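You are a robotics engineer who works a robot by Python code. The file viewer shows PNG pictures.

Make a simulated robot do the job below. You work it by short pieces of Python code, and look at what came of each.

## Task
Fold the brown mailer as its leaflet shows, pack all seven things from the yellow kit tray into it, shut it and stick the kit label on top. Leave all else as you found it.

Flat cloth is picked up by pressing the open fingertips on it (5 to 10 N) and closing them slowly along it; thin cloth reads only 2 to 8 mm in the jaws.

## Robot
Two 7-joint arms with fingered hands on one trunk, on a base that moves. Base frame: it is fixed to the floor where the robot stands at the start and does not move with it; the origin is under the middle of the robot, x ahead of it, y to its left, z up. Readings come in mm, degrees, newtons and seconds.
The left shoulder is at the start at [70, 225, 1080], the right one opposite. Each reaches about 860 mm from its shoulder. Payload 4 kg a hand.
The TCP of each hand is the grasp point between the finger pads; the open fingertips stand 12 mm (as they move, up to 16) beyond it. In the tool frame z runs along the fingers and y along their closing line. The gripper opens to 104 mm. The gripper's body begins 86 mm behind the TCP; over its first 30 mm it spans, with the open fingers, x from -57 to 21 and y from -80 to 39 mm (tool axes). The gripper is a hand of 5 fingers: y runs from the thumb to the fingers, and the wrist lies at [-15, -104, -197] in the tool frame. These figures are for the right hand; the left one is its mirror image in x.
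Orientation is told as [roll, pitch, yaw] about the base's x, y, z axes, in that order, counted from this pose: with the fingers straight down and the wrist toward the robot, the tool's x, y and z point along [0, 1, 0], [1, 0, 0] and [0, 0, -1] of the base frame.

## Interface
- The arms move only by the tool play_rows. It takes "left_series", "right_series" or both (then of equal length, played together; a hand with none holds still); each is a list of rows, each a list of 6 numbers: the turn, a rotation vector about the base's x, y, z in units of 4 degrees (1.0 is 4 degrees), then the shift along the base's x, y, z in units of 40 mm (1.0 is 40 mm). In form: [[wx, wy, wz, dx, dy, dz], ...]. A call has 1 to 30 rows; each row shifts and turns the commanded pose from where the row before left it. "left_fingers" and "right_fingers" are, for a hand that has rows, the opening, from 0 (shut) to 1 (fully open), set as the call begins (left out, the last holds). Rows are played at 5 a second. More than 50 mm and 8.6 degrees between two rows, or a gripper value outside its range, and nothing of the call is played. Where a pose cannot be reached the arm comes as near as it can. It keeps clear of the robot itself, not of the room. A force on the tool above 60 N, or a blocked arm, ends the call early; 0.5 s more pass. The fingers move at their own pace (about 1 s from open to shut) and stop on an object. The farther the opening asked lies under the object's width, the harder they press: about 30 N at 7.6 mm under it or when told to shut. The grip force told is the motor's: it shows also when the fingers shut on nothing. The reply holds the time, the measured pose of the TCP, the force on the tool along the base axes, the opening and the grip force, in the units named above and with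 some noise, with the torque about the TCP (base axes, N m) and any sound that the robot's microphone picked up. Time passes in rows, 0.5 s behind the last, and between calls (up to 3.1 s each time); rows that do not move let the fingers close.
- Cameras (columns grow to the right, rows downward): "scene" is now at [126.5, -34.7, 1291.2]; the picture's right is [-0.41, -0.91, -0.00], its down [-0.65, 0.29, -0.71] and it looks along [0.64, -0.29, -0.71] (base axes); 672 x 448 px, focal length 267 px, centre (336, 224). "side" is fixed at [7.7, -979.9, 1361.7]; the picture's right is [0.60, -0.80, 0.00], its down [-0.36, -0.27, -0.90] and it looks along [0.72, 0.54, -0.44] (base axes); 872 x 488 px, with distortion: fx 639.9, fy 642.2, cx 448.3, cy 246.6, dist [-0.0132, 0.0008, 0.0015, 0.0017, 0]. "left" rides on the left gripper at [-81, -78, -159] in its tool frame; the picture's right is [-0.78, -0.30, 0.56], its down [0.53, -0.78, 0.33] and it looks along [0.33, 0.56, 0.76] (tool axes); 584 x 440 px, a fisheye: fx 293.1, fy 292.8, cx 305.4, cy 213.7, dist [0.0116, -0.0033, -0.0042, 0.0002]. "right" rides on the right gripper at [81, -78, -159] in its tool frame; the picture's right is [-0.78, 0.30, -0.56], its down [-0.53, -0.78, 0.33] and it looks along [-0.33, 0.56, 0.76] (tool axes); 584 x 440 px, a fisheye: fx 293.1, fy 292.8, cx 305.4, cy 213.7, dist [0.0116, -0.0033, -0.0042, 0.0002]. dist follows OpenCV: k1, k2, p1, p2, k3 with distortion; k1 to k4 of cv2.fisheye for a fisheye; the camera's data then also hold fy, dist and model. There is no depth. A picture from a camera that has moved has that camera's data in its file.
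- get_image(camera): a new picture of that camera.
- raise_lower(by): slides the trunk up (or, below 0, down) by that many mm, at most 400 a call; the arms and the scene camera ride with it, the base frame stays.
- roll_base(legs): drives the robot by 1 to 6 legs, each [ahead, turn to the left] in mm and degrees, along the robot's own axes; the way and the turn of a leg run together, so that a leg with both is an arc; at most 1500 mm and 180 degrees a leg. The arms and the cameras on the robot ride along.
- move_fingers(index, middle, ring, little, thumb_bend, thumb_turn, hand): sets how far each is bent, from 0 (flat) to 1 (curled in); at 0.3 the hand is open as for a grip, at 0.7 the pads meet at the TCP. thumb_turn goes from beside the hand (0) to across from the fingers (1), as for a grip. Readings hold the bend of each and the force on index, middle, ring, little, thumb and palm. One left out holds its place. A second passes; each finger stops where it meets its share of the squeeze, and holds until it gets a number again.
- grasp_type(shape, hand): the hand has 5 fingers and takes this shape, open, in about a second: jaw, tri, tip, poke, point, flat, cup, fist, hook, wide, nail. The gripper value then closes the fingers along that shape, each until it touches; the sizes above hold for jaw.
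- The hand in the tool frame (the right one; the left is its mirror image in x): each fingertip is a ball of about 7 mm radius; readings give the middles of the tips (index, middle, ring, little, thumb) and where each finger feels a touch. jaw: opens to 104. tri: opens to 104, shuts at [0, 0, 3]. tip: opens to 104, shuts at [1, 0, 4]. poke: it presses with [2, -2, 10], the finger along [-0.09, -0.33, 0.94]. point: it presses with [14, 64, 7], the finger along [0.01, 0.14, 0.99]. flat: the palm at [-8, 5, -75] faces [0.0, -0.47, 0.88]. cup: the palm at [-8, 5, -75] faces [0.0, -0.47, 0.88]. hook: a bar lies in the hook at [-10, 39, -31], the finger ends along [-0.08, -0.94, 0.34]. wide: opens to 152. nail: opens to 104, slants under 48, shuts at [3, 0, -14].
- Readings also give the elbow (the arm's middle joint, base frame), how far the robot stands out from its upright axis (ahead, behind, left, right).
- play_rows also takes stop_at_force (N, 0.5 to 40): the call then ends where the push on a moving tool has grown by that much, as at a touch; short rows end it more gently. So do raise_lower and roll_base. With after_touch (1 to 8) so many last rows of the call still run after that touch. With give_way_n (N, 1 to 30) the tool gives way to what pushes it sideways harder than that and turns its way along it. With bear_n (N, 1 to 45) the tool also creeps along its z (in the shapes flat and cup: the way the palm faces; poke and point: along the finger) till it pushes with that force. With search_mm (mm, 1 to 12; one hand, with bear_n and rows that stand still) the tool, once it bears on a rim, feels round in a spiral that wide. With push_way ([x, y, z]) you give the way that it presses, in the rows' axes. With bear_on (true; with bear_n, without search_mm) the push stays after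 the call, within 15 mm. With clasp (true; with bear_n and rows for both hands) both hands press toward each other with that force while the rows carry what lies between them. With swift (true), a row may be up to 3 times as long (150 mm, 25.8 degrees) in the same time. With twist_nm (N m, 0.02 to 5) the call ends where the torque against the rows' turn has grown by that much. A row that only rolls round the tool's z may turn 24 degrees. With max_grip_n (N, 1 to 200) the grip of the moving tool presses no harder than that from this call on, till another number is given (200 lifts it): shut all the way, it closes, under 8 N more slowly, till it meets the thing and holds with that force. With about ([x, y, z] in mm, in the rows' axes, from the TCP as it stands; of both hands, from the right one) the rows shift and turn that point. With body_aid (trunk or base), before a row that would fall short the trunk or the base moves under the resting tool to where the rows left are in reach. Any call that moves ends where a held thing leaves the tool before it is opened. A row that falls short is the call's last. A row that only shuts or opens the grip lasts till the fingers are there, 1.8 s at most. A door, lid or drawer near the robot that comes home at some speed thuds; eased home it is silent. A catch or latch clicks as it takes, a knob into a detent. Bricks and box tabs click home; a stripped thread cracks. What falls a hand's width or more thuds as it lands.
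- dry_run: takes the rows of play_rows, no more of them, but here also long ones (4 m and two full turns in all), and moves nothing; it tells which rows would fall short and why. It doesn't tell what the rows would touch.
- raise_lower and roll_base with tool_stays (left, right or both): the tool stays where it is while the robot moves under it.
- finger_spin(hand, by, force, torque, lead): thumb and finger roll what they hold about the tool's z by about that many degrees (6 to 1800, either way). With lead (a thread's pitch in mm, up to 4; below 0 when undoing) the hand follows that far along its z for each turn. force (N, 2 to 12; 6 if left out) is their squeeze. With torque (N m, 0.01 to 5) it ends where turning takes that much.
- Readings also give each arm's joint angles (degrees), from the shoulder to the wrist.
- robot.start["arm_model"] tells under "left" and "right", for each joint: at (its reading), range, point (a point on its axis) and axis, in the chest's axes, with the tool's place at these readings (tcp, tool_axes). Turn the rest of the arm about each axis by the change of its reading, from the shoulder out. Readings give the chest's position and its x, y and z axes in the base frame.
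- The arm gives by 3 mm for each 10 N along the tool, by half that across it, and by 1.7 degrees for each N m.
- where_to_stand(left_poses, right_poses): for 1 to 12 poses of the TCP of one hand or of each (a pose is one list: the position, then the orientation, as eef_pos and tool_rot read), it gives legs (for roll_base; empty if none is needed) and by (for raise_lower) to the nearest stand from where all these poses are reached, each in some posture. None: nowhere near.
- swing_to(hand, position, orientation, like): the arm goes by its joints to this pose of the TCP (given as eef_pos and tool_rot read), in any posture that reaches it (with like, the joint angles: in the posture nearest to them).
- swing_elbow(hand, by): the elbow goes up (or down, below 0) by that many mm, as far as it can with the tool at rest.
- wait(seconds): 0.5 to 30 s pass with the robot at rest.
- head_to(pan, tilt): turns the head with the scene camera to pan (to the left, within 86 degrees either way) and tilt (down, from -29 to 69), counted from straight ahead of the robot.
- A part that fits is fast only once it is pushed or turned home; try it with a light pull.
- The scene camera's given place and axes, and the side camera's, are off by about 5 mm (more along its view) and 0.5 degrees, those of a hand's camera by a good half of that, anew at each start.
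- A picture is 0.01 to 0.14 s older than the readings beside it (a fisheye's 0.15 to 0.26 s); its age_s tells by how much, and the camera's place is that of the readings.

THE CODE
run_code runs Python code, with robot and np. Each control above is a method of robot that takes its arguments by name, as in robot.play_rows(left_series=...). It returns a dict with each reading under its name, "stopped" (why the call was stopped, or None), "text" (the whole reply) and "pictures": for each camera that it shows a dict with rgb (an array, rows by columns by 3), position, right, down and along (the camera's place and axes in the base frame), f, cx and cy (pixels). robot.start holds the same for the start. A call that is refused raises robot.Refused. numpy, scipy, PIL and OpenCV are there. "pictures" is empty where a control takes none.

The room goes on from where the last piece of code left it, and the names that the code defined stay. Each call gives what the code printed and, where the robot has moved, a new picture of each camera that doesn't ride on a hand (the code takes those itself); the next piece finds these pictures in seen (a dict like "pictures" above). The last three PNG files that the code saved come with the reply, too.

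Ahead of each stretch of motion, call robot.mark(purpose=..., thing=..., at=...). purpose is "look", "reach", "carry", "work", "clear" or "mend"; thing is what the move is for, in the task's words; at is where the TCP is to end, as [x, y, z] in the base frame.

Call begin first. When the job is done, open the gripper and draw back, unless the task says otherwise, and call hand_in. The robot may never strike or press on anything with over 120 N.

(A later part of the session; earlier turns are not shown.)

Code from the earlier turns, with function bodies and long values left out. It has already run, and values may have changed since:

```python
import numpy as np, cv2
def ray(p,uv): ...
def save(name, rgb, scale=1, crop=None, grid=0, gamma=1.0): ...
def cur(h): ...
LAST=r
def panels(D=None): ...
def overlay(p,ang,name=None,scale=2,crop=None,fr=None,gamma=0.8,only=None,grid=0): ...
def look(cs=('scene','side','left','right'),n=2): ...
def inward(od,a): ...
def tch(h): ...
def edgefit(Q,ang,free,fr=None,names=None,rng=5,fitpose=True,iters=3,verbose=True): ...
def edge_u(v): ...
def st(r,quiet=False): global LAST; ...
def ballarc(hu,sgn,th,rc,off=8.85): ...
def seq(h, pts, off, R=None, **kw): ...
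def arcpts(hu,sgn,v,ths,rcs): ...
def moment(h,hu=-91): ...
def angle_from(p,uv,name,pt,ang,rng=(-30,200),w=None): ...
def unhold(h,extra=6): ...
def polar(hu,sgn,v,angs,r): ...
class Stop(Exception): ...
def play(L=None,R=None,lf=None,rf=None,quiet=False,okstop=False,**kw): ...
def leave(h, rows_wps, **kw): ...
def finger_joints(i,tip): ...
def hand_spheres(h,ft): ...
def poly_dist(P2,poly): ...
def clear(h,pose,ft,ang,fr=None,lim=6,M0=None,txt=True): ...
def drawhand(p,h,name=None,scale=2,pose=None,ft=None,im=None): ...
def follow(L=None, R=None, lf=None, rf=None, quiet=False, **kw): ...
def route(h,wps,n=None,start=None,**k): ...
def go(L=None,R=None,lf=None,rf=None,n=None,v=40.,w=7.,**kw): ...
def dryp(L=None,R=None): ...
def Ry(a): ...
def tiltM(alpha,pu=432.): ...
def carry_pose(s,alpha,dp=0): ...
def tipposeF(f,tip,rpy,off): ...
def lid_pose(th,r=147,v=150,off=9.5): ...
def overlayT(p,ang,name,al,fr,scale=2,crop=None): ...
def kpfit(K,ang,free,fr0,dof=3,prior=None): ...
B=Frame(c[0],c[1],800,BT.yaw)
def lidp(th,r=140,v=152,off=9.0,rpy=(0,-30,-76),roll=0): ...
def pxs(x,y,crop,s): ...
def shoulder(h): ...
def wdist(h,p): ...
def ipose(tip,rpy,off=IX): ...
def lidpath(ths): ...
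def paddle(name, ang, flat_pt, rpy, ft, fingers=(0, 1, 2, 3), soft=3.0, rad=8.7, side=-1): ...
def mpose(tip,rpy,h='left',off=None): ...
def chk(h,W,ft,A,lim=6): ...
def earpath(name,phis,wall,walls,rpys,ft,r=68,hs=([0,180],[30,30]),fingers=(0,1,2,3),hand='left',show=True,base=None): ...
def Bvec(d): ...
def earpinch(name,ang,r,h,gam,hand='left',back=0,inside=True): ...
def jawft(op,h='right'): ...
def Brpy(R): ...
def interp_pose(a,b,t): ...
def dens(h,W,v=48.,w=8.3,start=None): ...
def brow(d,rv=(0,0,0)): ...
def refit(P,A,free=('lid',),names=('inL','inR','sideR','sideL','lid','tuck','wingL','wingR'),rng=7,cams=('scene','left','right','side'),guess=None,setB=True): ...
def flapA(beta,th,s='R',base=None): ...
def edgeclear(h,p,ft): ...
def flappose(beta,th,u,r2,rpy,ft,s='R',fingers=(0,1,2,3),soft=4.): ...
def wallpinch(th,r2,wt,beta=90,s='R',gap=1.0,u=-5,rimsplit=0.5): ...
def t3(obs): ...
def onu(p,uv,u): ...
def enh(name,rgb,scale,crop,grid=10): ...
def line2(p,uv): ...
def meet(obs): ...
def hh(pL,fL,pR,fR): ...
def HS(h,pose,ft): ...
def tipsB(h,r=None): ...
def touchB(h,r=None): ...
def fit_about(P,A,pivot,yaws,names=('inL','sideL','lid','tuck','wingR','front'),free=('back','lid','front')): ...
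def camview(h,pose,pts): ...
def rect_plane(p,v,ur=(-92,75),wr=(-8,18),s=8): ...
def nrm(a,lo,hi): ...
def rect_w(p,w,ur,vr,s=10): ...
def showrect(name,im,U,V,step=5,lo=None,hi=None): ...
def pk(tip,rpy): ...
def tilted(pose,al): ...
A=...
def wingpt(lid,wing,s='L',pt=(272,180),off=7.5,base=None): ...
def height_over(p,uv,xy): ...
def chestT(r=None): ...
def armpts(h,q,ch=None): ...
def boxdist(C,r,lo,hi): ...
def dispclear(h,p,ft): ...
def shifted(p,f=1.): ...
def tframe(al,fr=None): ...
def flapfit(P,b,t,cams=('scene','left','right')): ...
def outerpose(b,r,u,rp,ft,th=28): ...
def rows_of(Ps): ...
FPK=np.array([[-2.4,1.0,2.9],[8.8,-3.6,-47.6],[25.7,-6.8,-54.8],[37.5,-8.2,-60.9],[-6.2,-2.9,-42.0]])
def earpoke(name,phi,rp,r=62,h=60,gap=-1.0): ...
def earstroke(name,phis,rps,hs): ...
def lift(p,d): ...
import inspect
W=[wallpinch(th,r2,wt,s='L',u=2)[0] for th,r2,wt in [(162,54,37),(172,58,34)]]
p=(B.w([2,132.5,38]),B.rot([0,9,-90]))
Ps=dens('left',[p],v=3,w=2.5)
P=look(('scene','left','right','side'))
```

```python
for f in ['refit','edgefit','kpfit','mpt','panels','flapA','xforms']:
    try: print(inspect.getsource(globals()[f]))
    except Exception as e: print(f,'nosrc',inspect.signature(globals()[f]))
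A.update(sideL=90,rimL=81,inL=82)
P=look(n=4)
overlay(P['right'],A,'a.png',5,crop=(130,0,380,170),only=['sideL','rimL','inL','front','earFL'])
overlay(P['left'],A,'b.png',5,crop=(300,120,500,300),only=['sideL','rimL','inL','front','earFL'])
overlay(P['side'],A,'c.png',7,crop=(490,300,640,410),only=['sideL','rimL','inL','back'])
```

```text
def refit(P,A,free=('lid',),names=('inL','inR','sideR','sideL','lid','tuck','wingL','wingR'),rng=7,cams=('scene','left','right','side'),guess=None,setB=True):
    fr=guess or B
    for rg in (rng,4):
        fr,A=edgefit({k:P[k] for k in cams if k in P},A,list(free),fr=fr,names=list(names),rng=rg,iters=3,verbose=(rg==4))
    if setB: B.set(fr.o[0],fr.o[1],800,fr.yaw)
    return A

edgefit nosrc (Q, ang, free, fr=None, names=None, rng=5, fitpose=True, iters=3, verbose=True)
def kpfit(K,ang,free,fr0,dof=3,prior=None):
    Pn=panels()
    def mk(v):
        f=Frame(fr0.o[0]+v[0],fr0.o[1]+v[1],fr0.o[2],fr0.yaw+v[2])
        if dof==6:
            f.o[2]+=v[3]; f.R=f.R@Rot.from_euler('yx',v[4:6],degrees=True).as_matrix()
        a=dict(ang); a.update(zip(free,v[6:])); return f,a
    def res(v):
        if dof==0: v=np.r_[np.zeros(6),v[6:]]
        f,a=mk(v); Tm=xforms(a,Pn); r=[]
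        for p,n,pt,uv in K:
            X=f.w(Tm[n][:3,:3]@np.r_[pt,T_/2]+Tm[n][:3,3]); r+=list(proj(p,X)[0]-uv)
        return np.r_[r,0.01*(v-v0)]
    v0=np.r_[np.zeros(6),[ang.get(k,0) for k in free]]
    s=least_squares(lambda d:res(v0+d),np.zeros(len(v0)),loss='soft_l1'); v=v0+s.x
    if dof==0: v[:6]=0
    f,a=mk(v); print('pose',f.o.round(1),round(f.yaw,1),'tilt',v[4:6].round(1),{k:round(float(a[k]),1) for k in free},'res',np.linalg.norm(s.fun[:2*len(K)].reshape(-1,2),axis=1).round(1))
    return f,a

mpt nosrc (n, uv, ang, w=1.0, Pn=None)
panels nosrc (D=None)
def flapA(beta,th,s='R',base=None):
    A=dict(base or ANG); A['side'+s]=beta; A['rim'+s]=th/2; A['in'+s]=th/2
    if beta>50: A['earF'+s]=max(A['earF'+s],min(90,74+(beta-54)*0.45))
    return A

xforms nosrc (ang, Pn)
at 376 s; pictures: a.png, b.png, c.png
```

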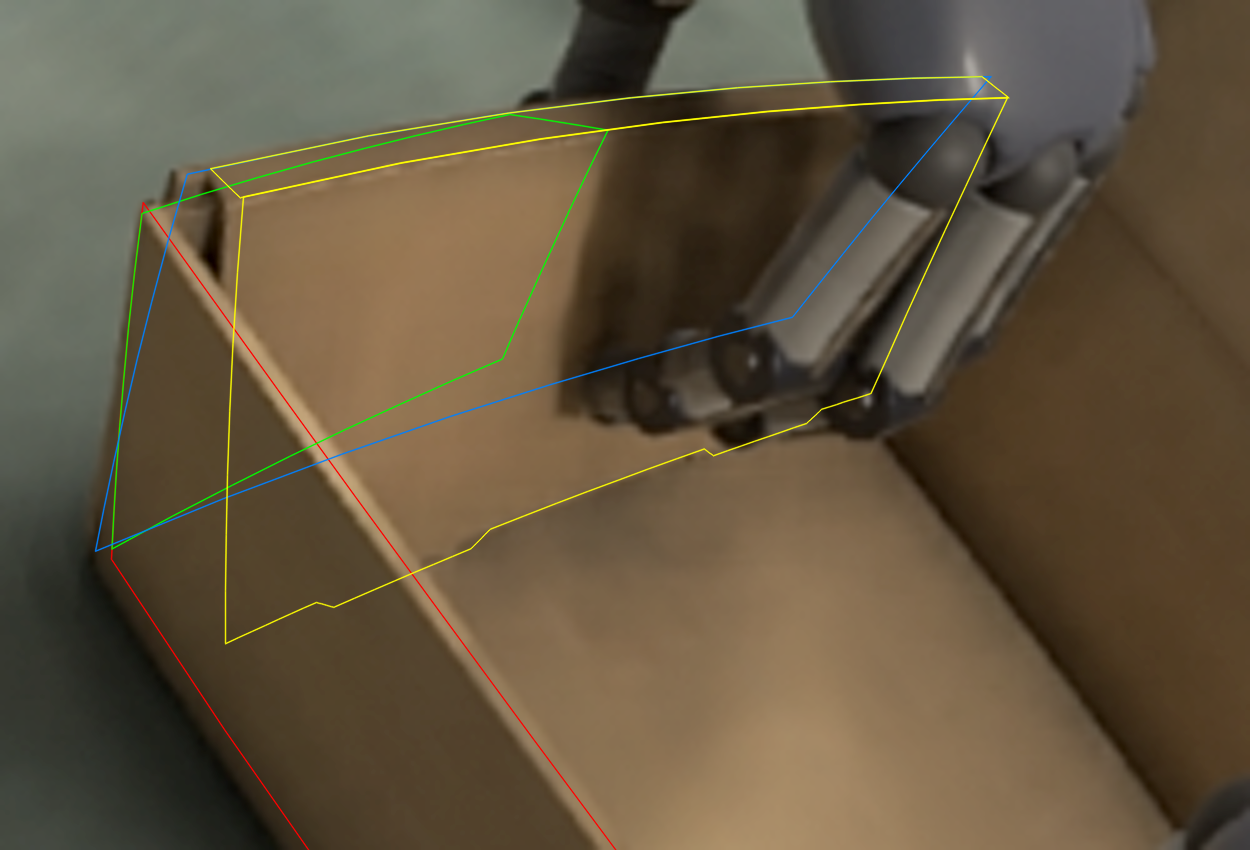

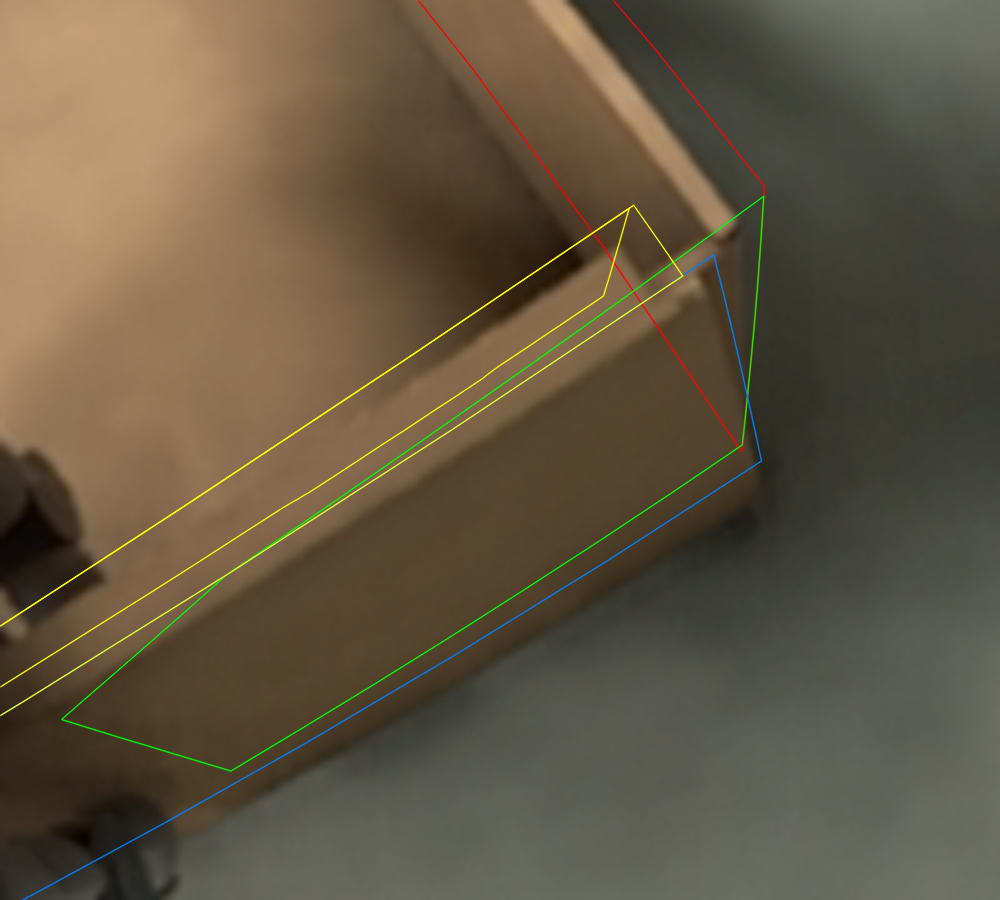

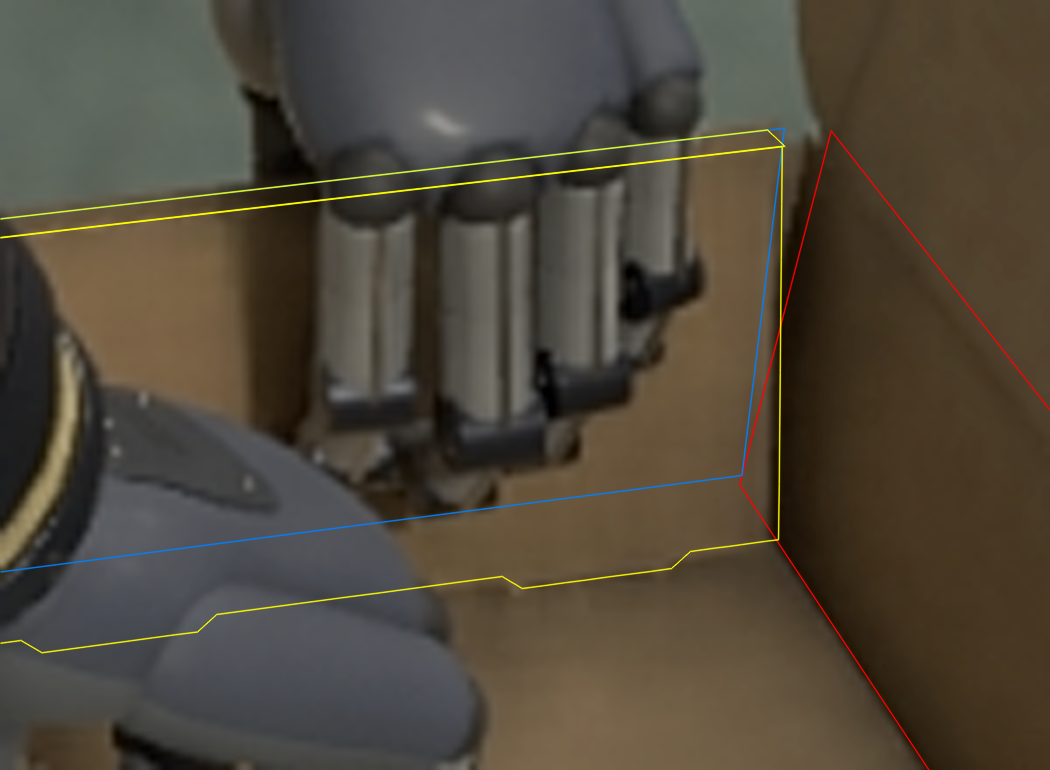

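```python
robot.mark(purpose='work',thing='left inner wall of the mailer',at=B.w([2,133,42]).round().tolist())
r=st(robot.play_rows(left_series=[brow([0,0.5,1.5])]*3+[brow([0,0,0])]*2,left_fingers=0.03,max_grip_n=18))
print(tipsB('left'),touchB('left'))
P=look(('scene','left','right','side'),n=3)
save('a.png',P['right']['rgb'],5,crop=(130,0,380,170))
save('b.png',P['left']['rgb'],5,crop=(300,120,500,300))
```

```text
t 377.3
   L [-0.2, 130.5, 42.9] [-0.2, 8.5, -90.0] F [2.5, -3.1, 1.2] open 21.6 ff [9.1, 6.1, 2.2, 0.0, 13.6, 0.0]
   R [-93.8, -32.1, 52.0] [0.8, 1.9, 22.7] F [-0.1, -1.1, 15.8] open 0.0 ff [23.2, 4.9, 0.1, 0.1, 26.7, 0.1]
[[-6.8, 114.4, 37.9], [10.6, 113.0, 36.8], [27.6, 114.9, 41.5], [42.9, 112.7, 52.0], [-0.7, 144.9, 43.1]] [[-6.0, 118.4, 36.3], [12.6, 118.0, 33.4], [27.2, 119.8, 40.8], None, [-0.1, 140.3, 43.6]]
at 377 s; pictures: scene, side, a.png, b.png
```

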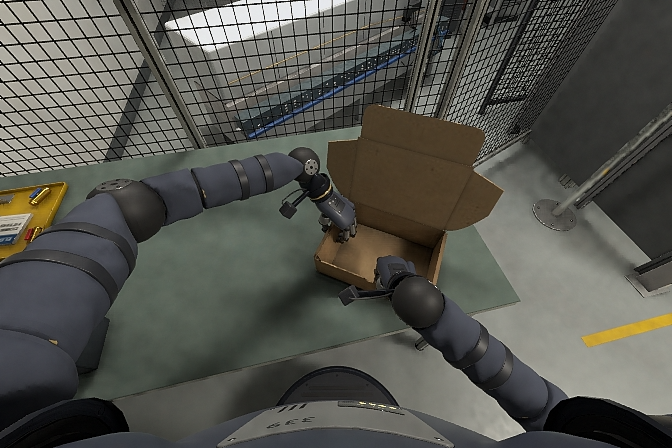

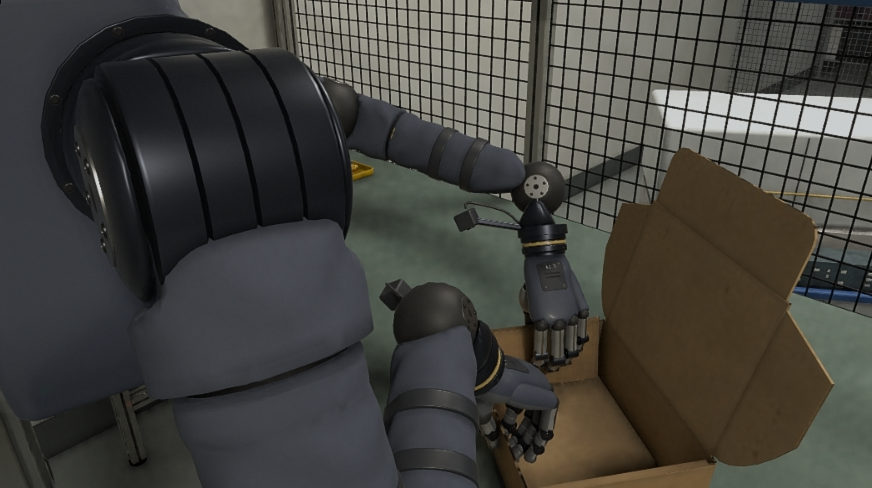

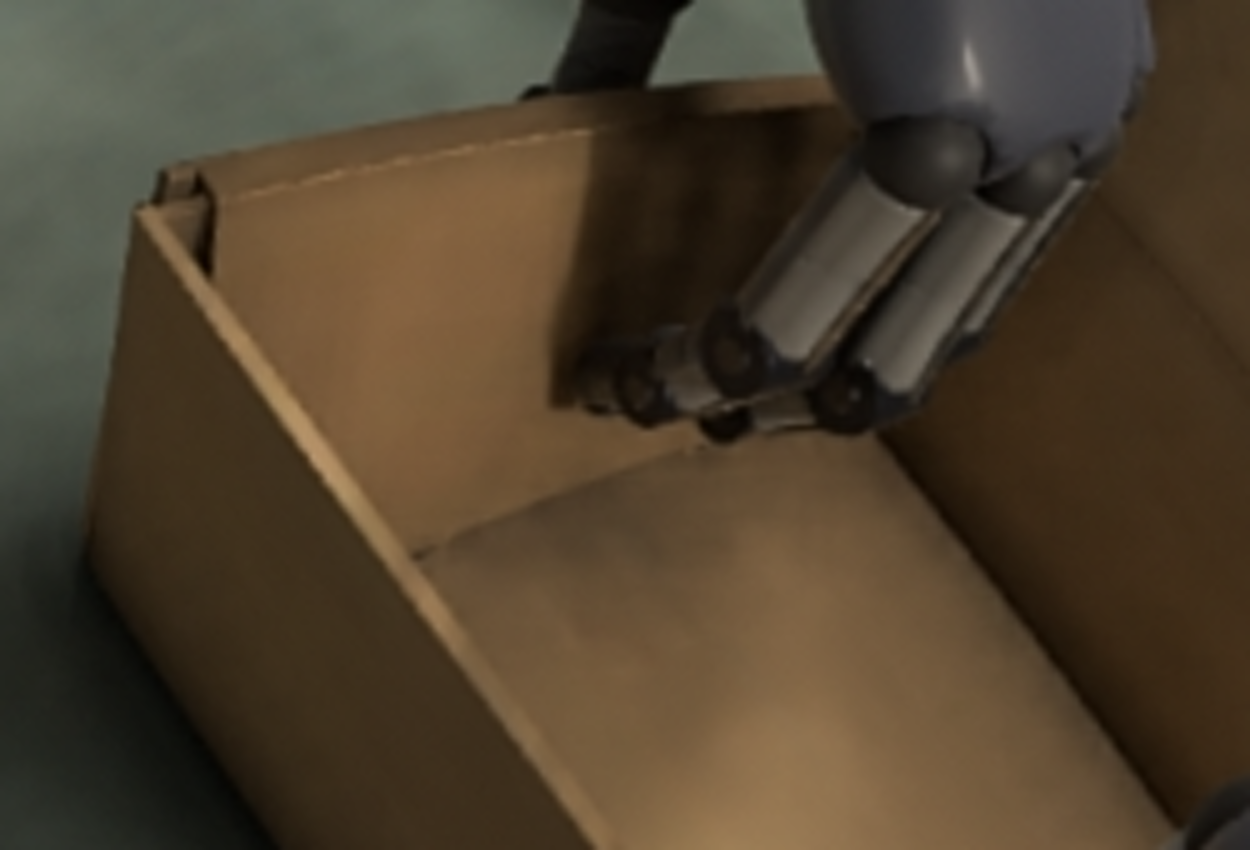

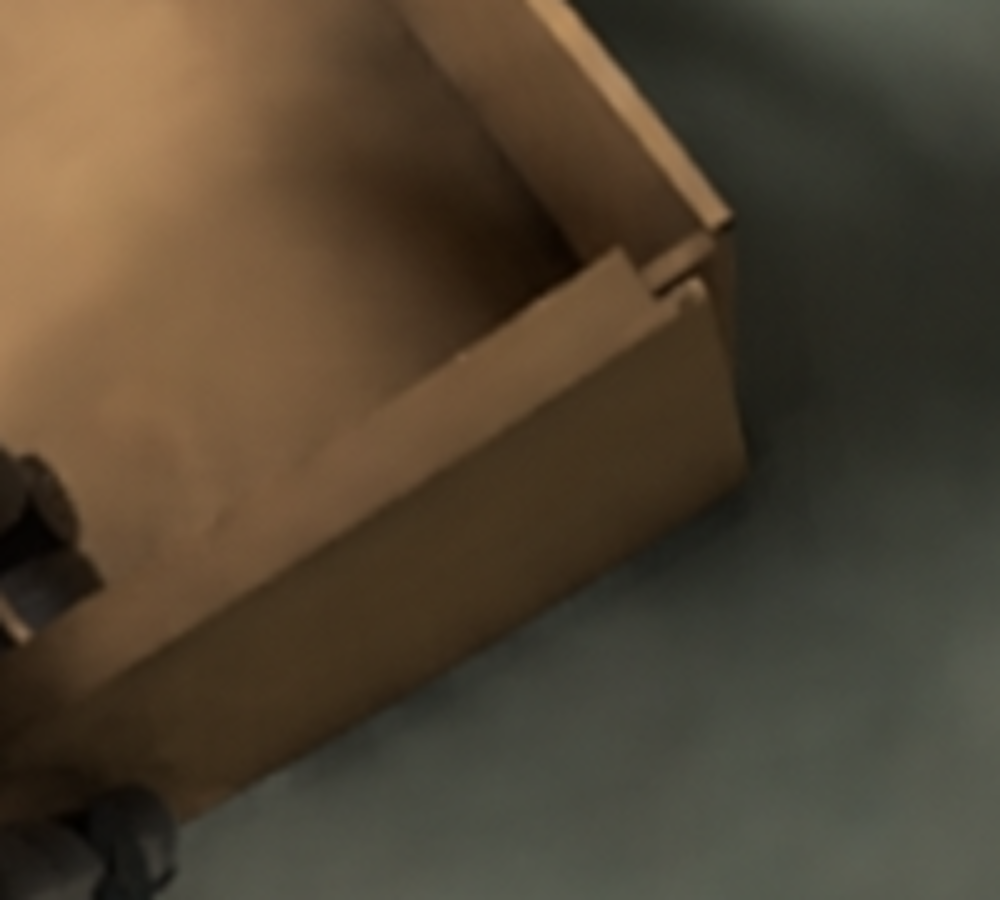

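```python
P=look(n=8)
save('a.png',P['right']['rgb'],16,crop=(150,20,210,70),grid=5,gamma=0.8)
save('b.png',P['right']['rgb'],10,crop=(200,70,320,130),grid=10,gamma=0.7)
save('c.png',P['side']['rgb'],12,crop=(540,360,630,410),grid=10,gamma=0.6)
print(B.l(P['right']['position']),B.l(P['left']['position']))
Pn=panels()
for k in ('sideL','rimL','inL','earFL'): print(k,Pn[k])
```

```text
[-190.26328093   10.67679297  212.68230464] [-75.63836541 185.89003611 213.84026026]
sideL ('base', (0, 138.5), (0, 1), [(-93, 138.5), (-93, 222.0), (93, 222.0), (93, 138.5)], [2, 0, 2, 0])
rimL ('sideL', (0, 222.0), (0, 1), [(-89.5, 222.0), (-89.5, 230.0), (89.5, 230.0), (89.5, 222.0)], [2, 0, 2, 0])
inL ('rimL', (0, 230.0), (0, 1), [(-89, 230.0), (-86.5, np.float64(309.8256111000329)), (-68, np.float64(309.8256111000329)), (-64, np.float64(312.8256111000329)), (-33, np.float64(312.8256111000329)), (-29, np.float64(309.8256111000329)), (29, np.float64(309.8256111000329)), (33, np.float64(312.8256111000329)), (64, np.float64(312.8256111000329)), (68, np.float64(309.8256111000329)), (86.5, np.float64(309.8256111000329)), (89, 230.0)], [1, 1, 2, 2, 2, 1, 2, 2, 2, 1, 1, 0])
earFL ('front', (0, 135.7), (0, 1), [(-94.5, 135.7), (-95.0, np.float64(222.83787268399587)), (-157.0, np.float64(222.83787268399587)), (-168.0, 198), (-173.0, 135.7)], [2, 1, 2, 1, 0])
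at 377 s; pictures: a.png, b.png, c.png
```

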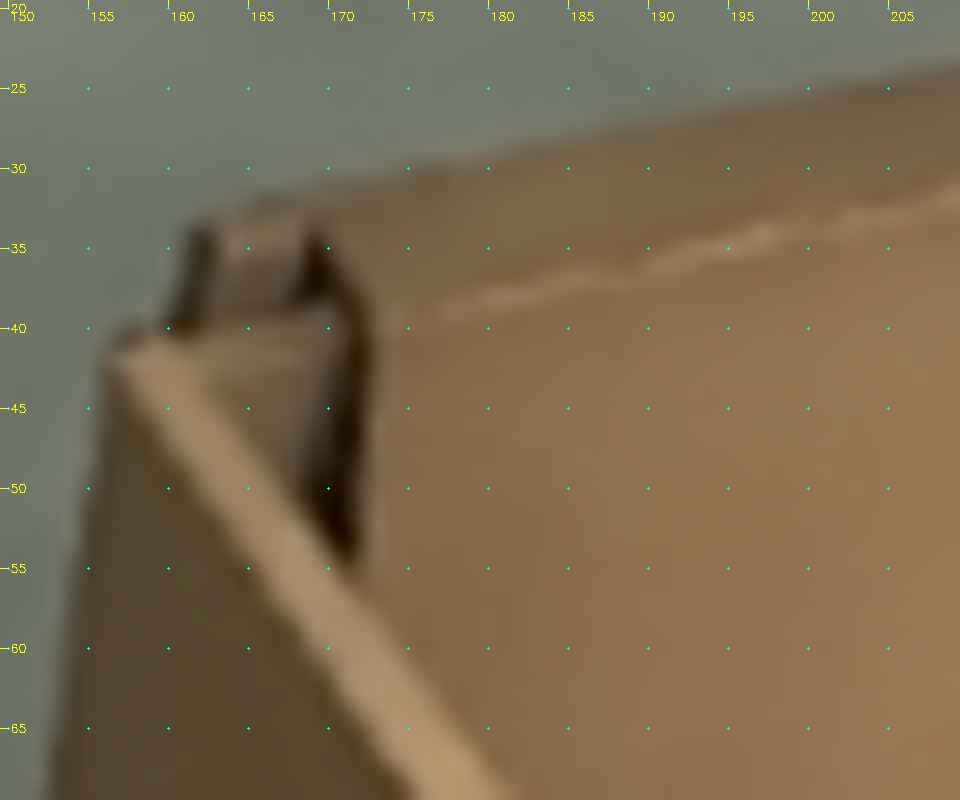

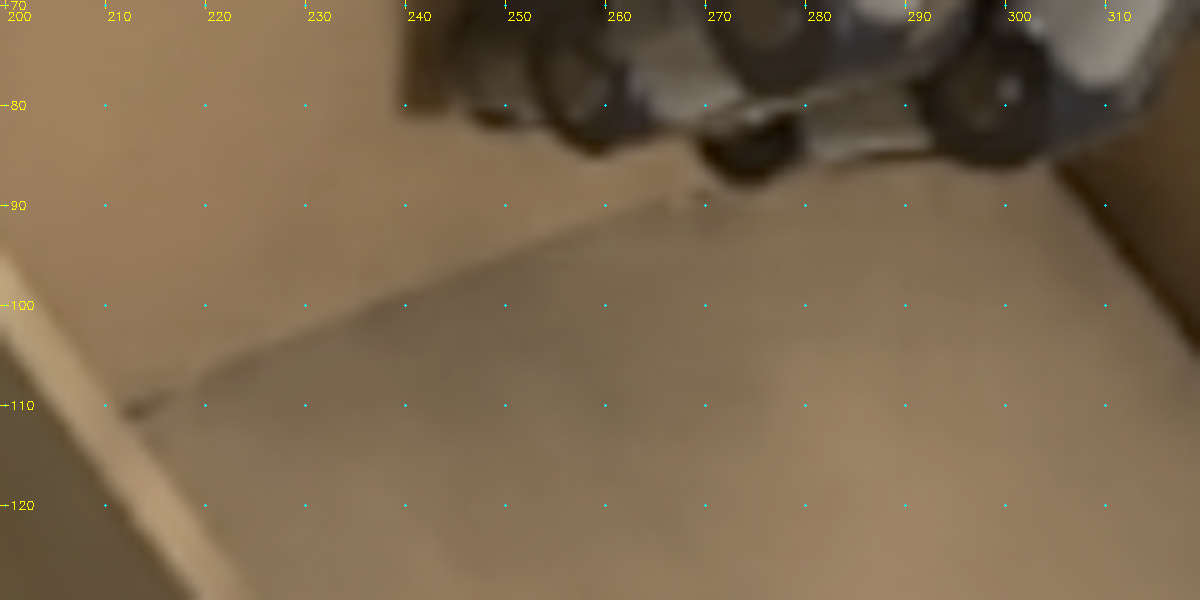

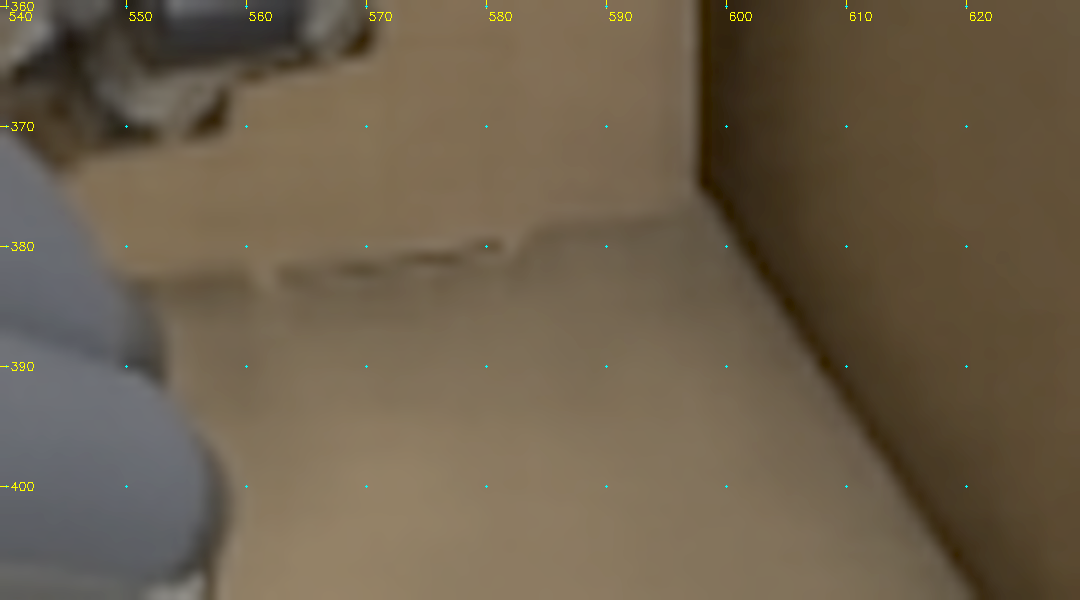

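```python
def onu(p,uv,u0,ax=0):
    o=B.l(p['position']); d=B.R.T@np.ravel(ray(p,uv)); t=(u0-o[ax])/d[ax]; return o+t*d
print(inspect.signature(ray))
for u0 in (-89.5,-91.5):
    for uv in [(163,33),(168.8,32.6),(173.4,39.6),(172.2,54),(157.5,41)]:
        print(u0,uv,onu(P['right'],uv,u0).round(1))
for uv in [(220,107.7),(240,98.7),(260,91.3)]:
    print(onu(P['right'],uv,4,2).round(1),onu(P['right'],uv,7,2).round(1))
for uv in [(552,382.5),(586,378.3),(597,377)]:
    print(onu(P['side'],uv,4,2).round(1),onu(P['side'],uv,7,2).round(1))
```

```text
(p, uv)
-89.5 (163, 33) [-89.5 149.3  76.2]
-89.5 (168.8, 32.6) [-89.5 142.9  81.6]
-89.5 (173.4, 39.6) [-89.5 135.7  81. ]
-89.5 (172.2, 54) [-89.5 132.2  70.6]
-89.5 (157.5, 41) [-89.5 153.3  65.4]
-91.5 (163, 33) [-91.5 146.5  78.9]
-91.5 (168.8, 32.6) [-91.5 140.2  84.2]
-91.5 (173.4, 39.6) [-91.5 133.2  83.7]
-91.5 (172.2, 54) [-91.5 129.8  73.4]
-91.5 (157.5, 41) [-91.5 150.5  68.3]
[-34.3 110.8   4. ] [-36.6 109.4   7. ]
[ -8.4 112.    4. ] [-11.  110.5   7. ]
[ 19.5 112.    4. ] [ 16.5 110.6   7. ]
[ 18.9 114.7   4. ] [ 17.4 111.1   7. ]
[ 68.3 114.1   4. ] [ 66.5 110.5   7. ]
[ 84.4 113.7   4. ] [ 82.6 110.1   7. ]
at 377 s; pictures: none, as the robot has not moved
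```

```python
robot.mark(purpose='work',thing='left inner wall of the mailer',at=B.w([0,134,43]).round().tolist())
r=st(robot.play_rows(left_series=[brow([0,0.2,0.2],[-2.5,0,0])]*5+[brow([0,0,0])]*2,left_fingers=0.0,max_grip_n=26))
print(tipsB('left'),touchB('left'))
P=look(('scene','left','right','side'),n=3)
save('a.png',P['right']['rgb'],5,crop=(130,0,380,170))
save('b.png',P['left']['rgb'],5,crop=(300,120,500,300))
```

```text
t 378.9
   L [-0.6, 139.4, 42.5] [-0.1, -3.3, -90.2] F [2.6, 3.0, 0.0] open 10.5 ff [9.2, 5.5, 1.2, 2.1, 22.0, 0.1]
   R [-93.8, -32.1, 51.9] [0.8, 2.0, 22.7] F [-0.6, -3.5, 17.2] open 0.0 ff [23.4, 4.6, 0.0, 0.1, 27.2, 0.0]
[[-6.5, 128.6, 39.5], [11.4, 129.7, 40.0], [25.8, 128.5, 44.2], [42.4, 128.9, 55.4], [-0.6, 146.9, 41.2]] [[-6.9, 133.0, 40.7], [11.2, 133.2, 39.6], [25.6, 133.1, 43.8], [41.7, 132.8, 55.2], [-0.5, 143.0, 41.1]]
at 379 s; pictures: scene, side, a.png, b.png
```

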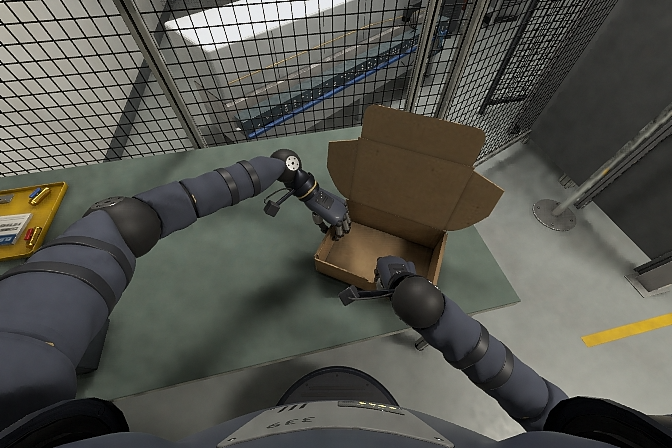

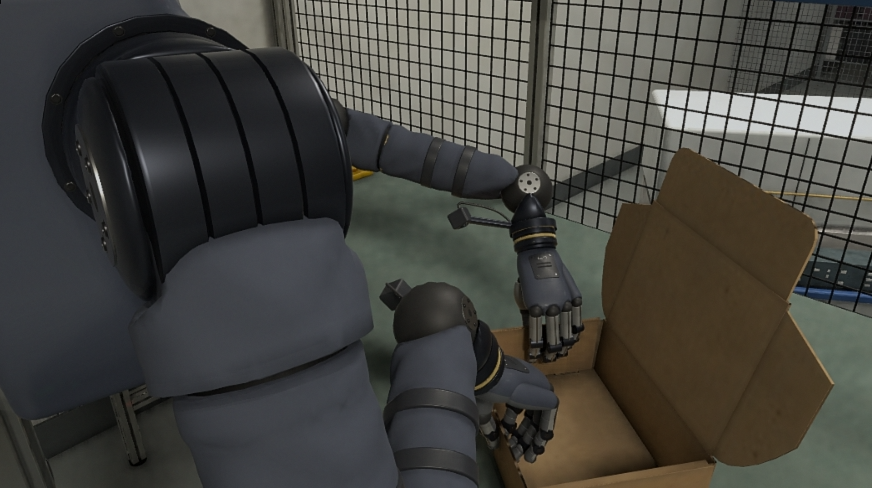

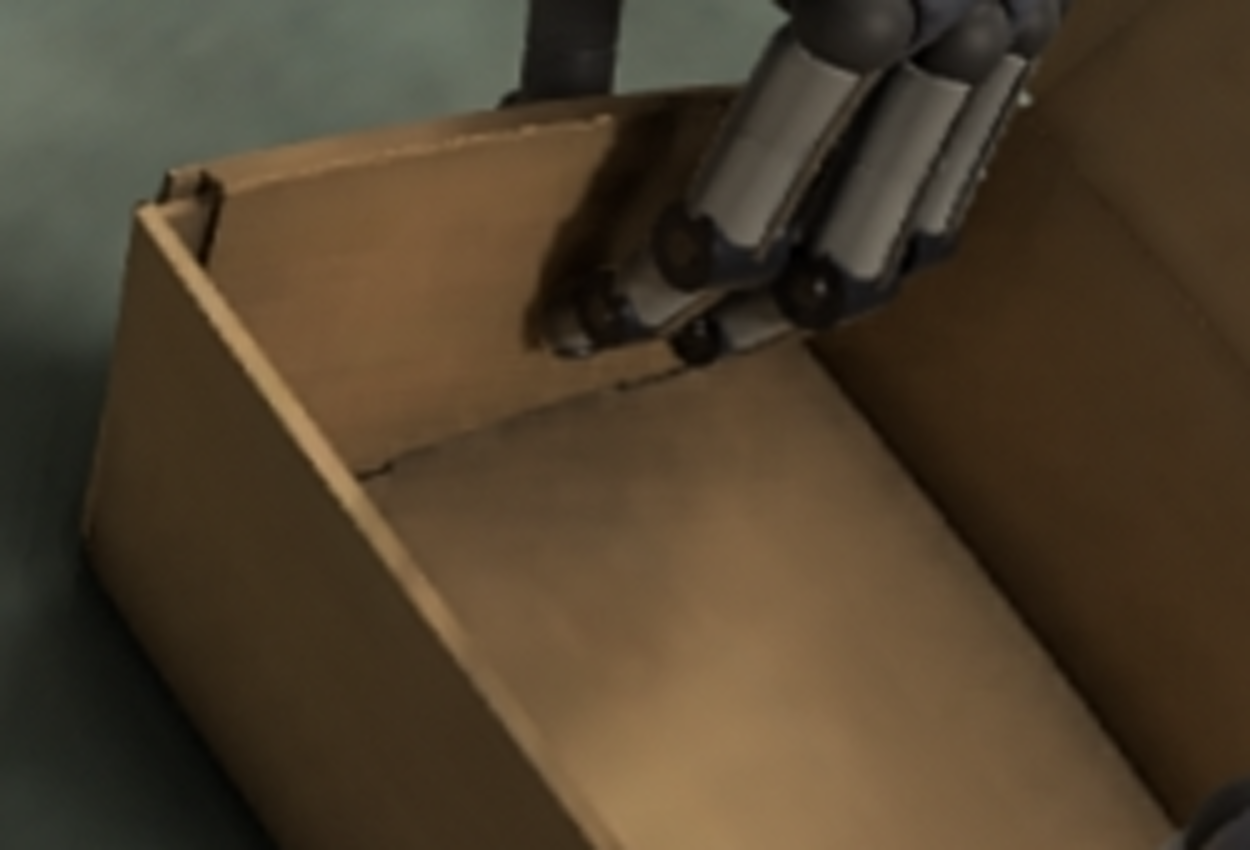

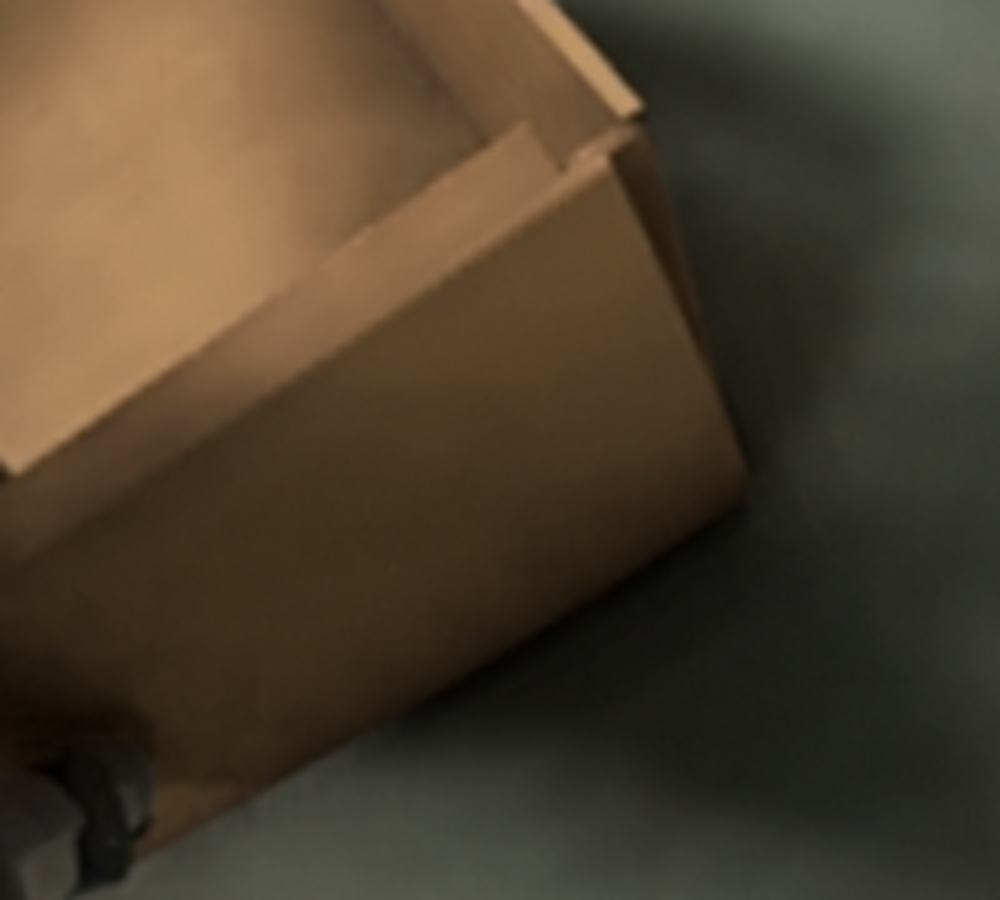

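```python
robot.mark(purpose='work',thing='left inner wall tabs of the mailer',at=B.w([0,138,39]).round().tolist())
r=st(robot.play_rows(left_series=[brow([0,-0.2,-1.3],[3,0,0])]*6+[brow([0,0,0])]*2,left_fingers=0.0,max_grip_n=26))
print(tipsB('left'),touchB('left'))
P=look(('scene','left','right','side'),n=3)
save('a.png',P['right']['rgb'],5,crop=(130,0,380,170))
save('b.png',P['left']['rgb'],5,crop=(300,120,500,300))
```

```text
t 380.6
   L [0.2, 136.2, 40.6] [0.0, 14.0, -89.9] F [-1.7, 5.2, 15.1] open 10.7 ff [11.0, 6.6, 1.1, 0.1, 24.4, 0.0]
   R [-93.7, -30.4, 53.1] [0.6, 1.9, 22.6] F [2.7, -2.1, 15.2] open 0.0 ff [24.0, 5.3, 0.2, 0.0, 26.0, 0.0]
[[-6.1, 128.0, 36.1], [10.7, 128.3, 36.3], [27.8, 127.5, 40.2], [43.2, 124.2, 50.2], [-1.0, 146.7, 41.3]] [[-6.2, 132.2, 37.0], [10.8, 131.9, 36.3], [27.8, 131.8, 40.9], None, [-1.3, 142.9, 41.0]]
at 381 s; pictures: scene, side, a.png, b.png
```

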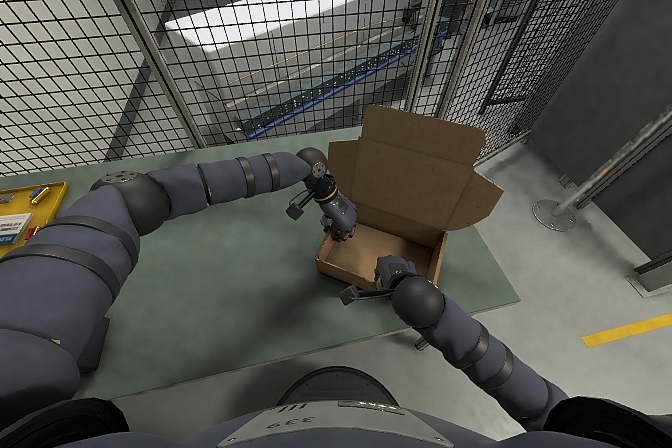

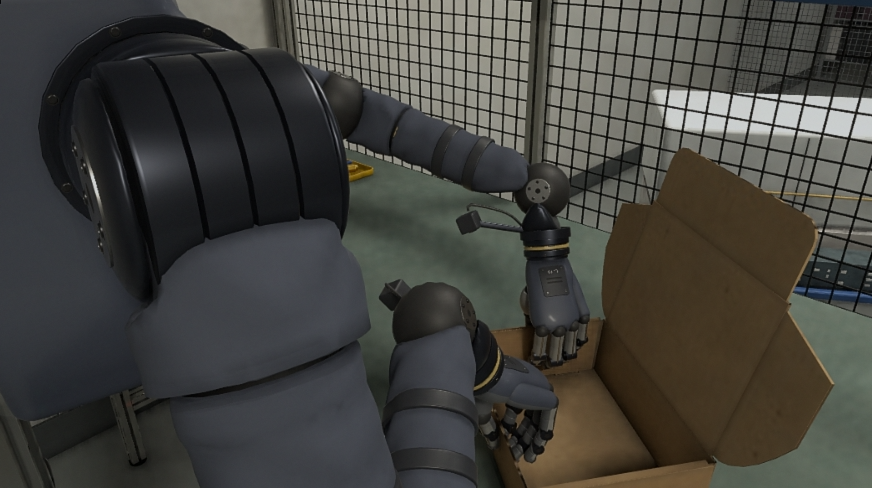

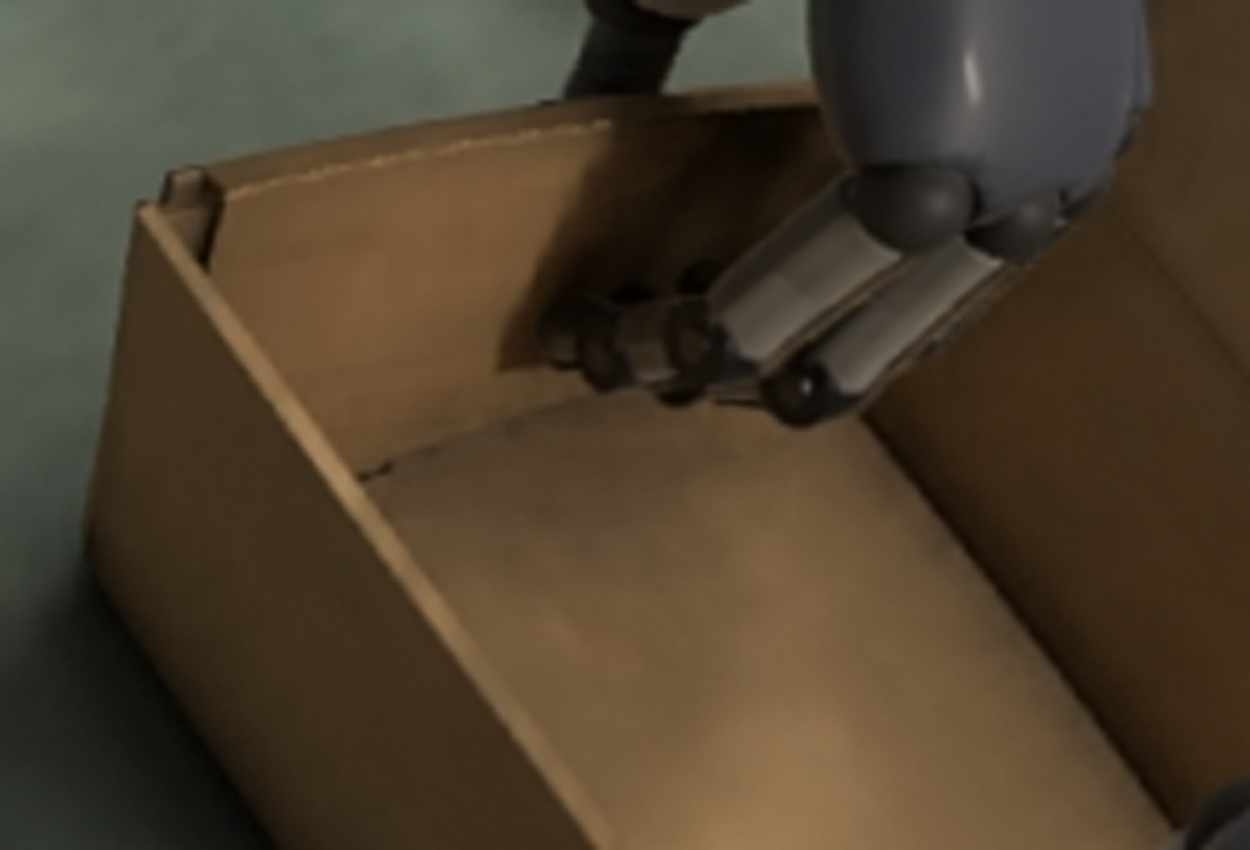

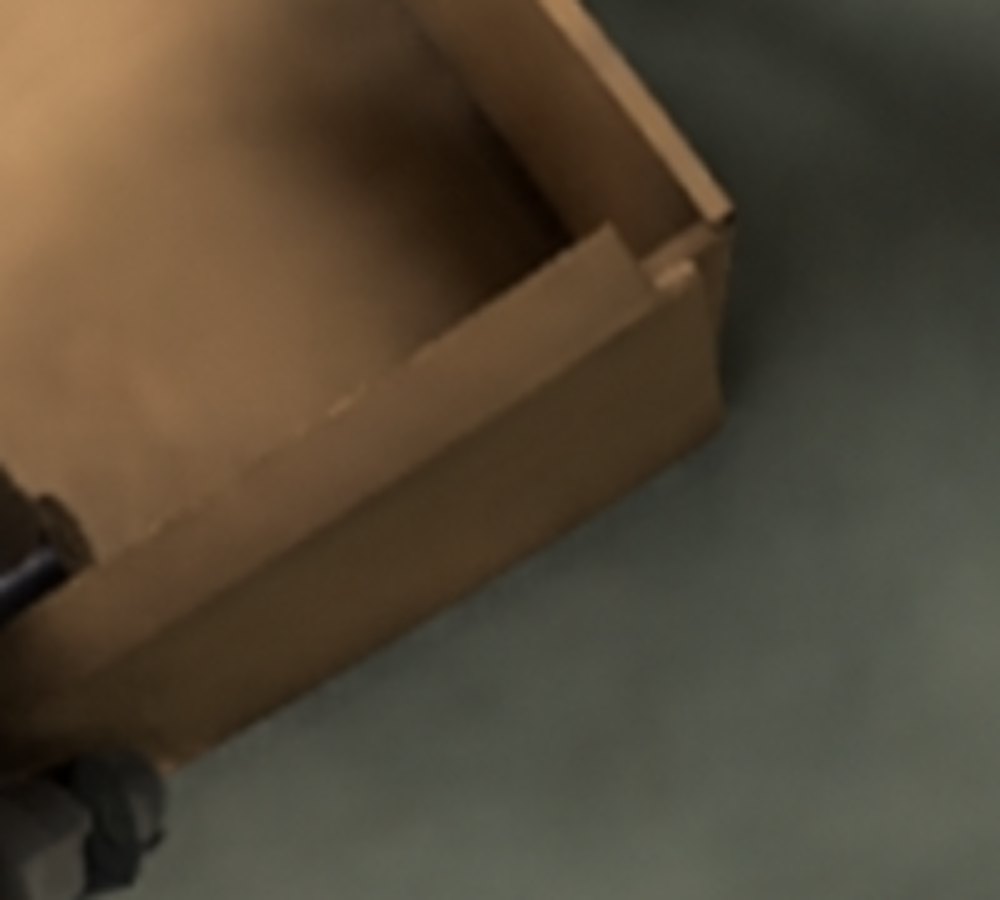

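```python
A.update(sideL=90,rimL=80,inL=100)
P=look(n=3)
fr,A2=edgefit({k:P[k] for k in ('scene','side','right')},A,['front','back','lid'],fr=B,names=['front','back','lid','tuck','wingL','wingR','sideR','sideL','rimL','rimR'],rng=4,iters=3)
print(B.l(fr.o),fr.yaw-B.yaw)
print(FPK)
FPKR=np.array(FPK)*[-1,1,1]
fL=np.array(LAST['left_fingertips']); pL=cur('left')
for rpy in [(5,-10,20),(5,-10,10),(10,-10,20),(0,-10,20),(5,-15,20),(5,-5,20),(10,-15,10),(10,-15,30)]:
    for u in (-75,-65):
        p=mpose([u,133,90],rpy,'right',off=(2.4,1,2.9))
        print(rpy,u,hh(pL,fL,p,FPKR),wdist('right',p))
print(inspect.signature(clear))
```

```text
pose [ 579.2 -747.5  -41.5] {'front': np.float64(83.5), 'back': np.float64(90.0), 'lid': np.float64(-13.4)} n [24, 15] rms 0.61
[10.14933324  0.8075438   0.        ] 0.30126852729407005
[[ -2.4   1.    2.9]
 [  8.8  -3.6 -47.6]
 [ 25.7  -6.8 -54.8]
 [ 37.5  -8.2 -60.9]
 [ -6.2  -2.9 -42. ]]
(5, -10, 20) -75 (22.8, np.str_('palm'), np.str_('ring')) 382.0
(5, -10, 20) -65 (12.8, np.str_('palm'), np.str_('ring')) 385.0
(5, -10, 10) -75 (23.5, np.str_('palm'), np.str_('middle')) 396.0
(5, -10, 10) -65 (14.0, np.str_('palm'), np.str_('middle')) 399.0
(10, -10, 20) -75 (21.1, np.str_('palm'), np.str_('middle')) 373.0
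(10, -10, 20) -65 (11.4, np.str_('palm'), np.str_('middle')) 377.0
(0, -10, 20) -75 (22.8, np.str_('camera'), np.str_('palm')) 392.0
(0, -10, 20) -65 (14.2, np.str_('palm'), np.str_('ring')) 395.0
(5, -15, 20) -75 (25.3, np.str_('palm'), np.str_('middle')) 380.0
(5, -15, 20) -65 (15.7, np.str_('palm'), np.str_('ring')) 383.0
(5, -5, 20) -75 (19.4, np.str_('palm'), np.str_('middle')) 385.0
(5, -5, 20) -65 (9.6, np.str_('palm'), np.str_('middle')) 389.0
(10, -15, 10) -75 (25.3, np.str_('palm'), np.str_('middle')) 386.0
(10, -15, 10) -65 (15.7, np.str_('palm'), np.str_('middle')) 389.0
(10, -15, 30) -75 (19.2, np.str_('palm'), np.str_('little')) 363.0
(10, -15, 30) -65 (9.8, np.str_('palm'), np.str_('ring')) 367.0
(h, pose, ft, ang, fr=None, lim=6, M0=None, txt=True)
at 381 s; pictures: none, as the robot has not moved
```

```python
overlay(P['right'],A,'a.png',2.5,crop=(100,0,584,400))
overlay(P['side'],A,'b.png',3,crop=(460,130,860,488))
overlay(P['scene'],A,'c.png',5,crop=(300,90,520,310))
```

```text
at 381 s; pictures: a.png, b.png, c.png
```

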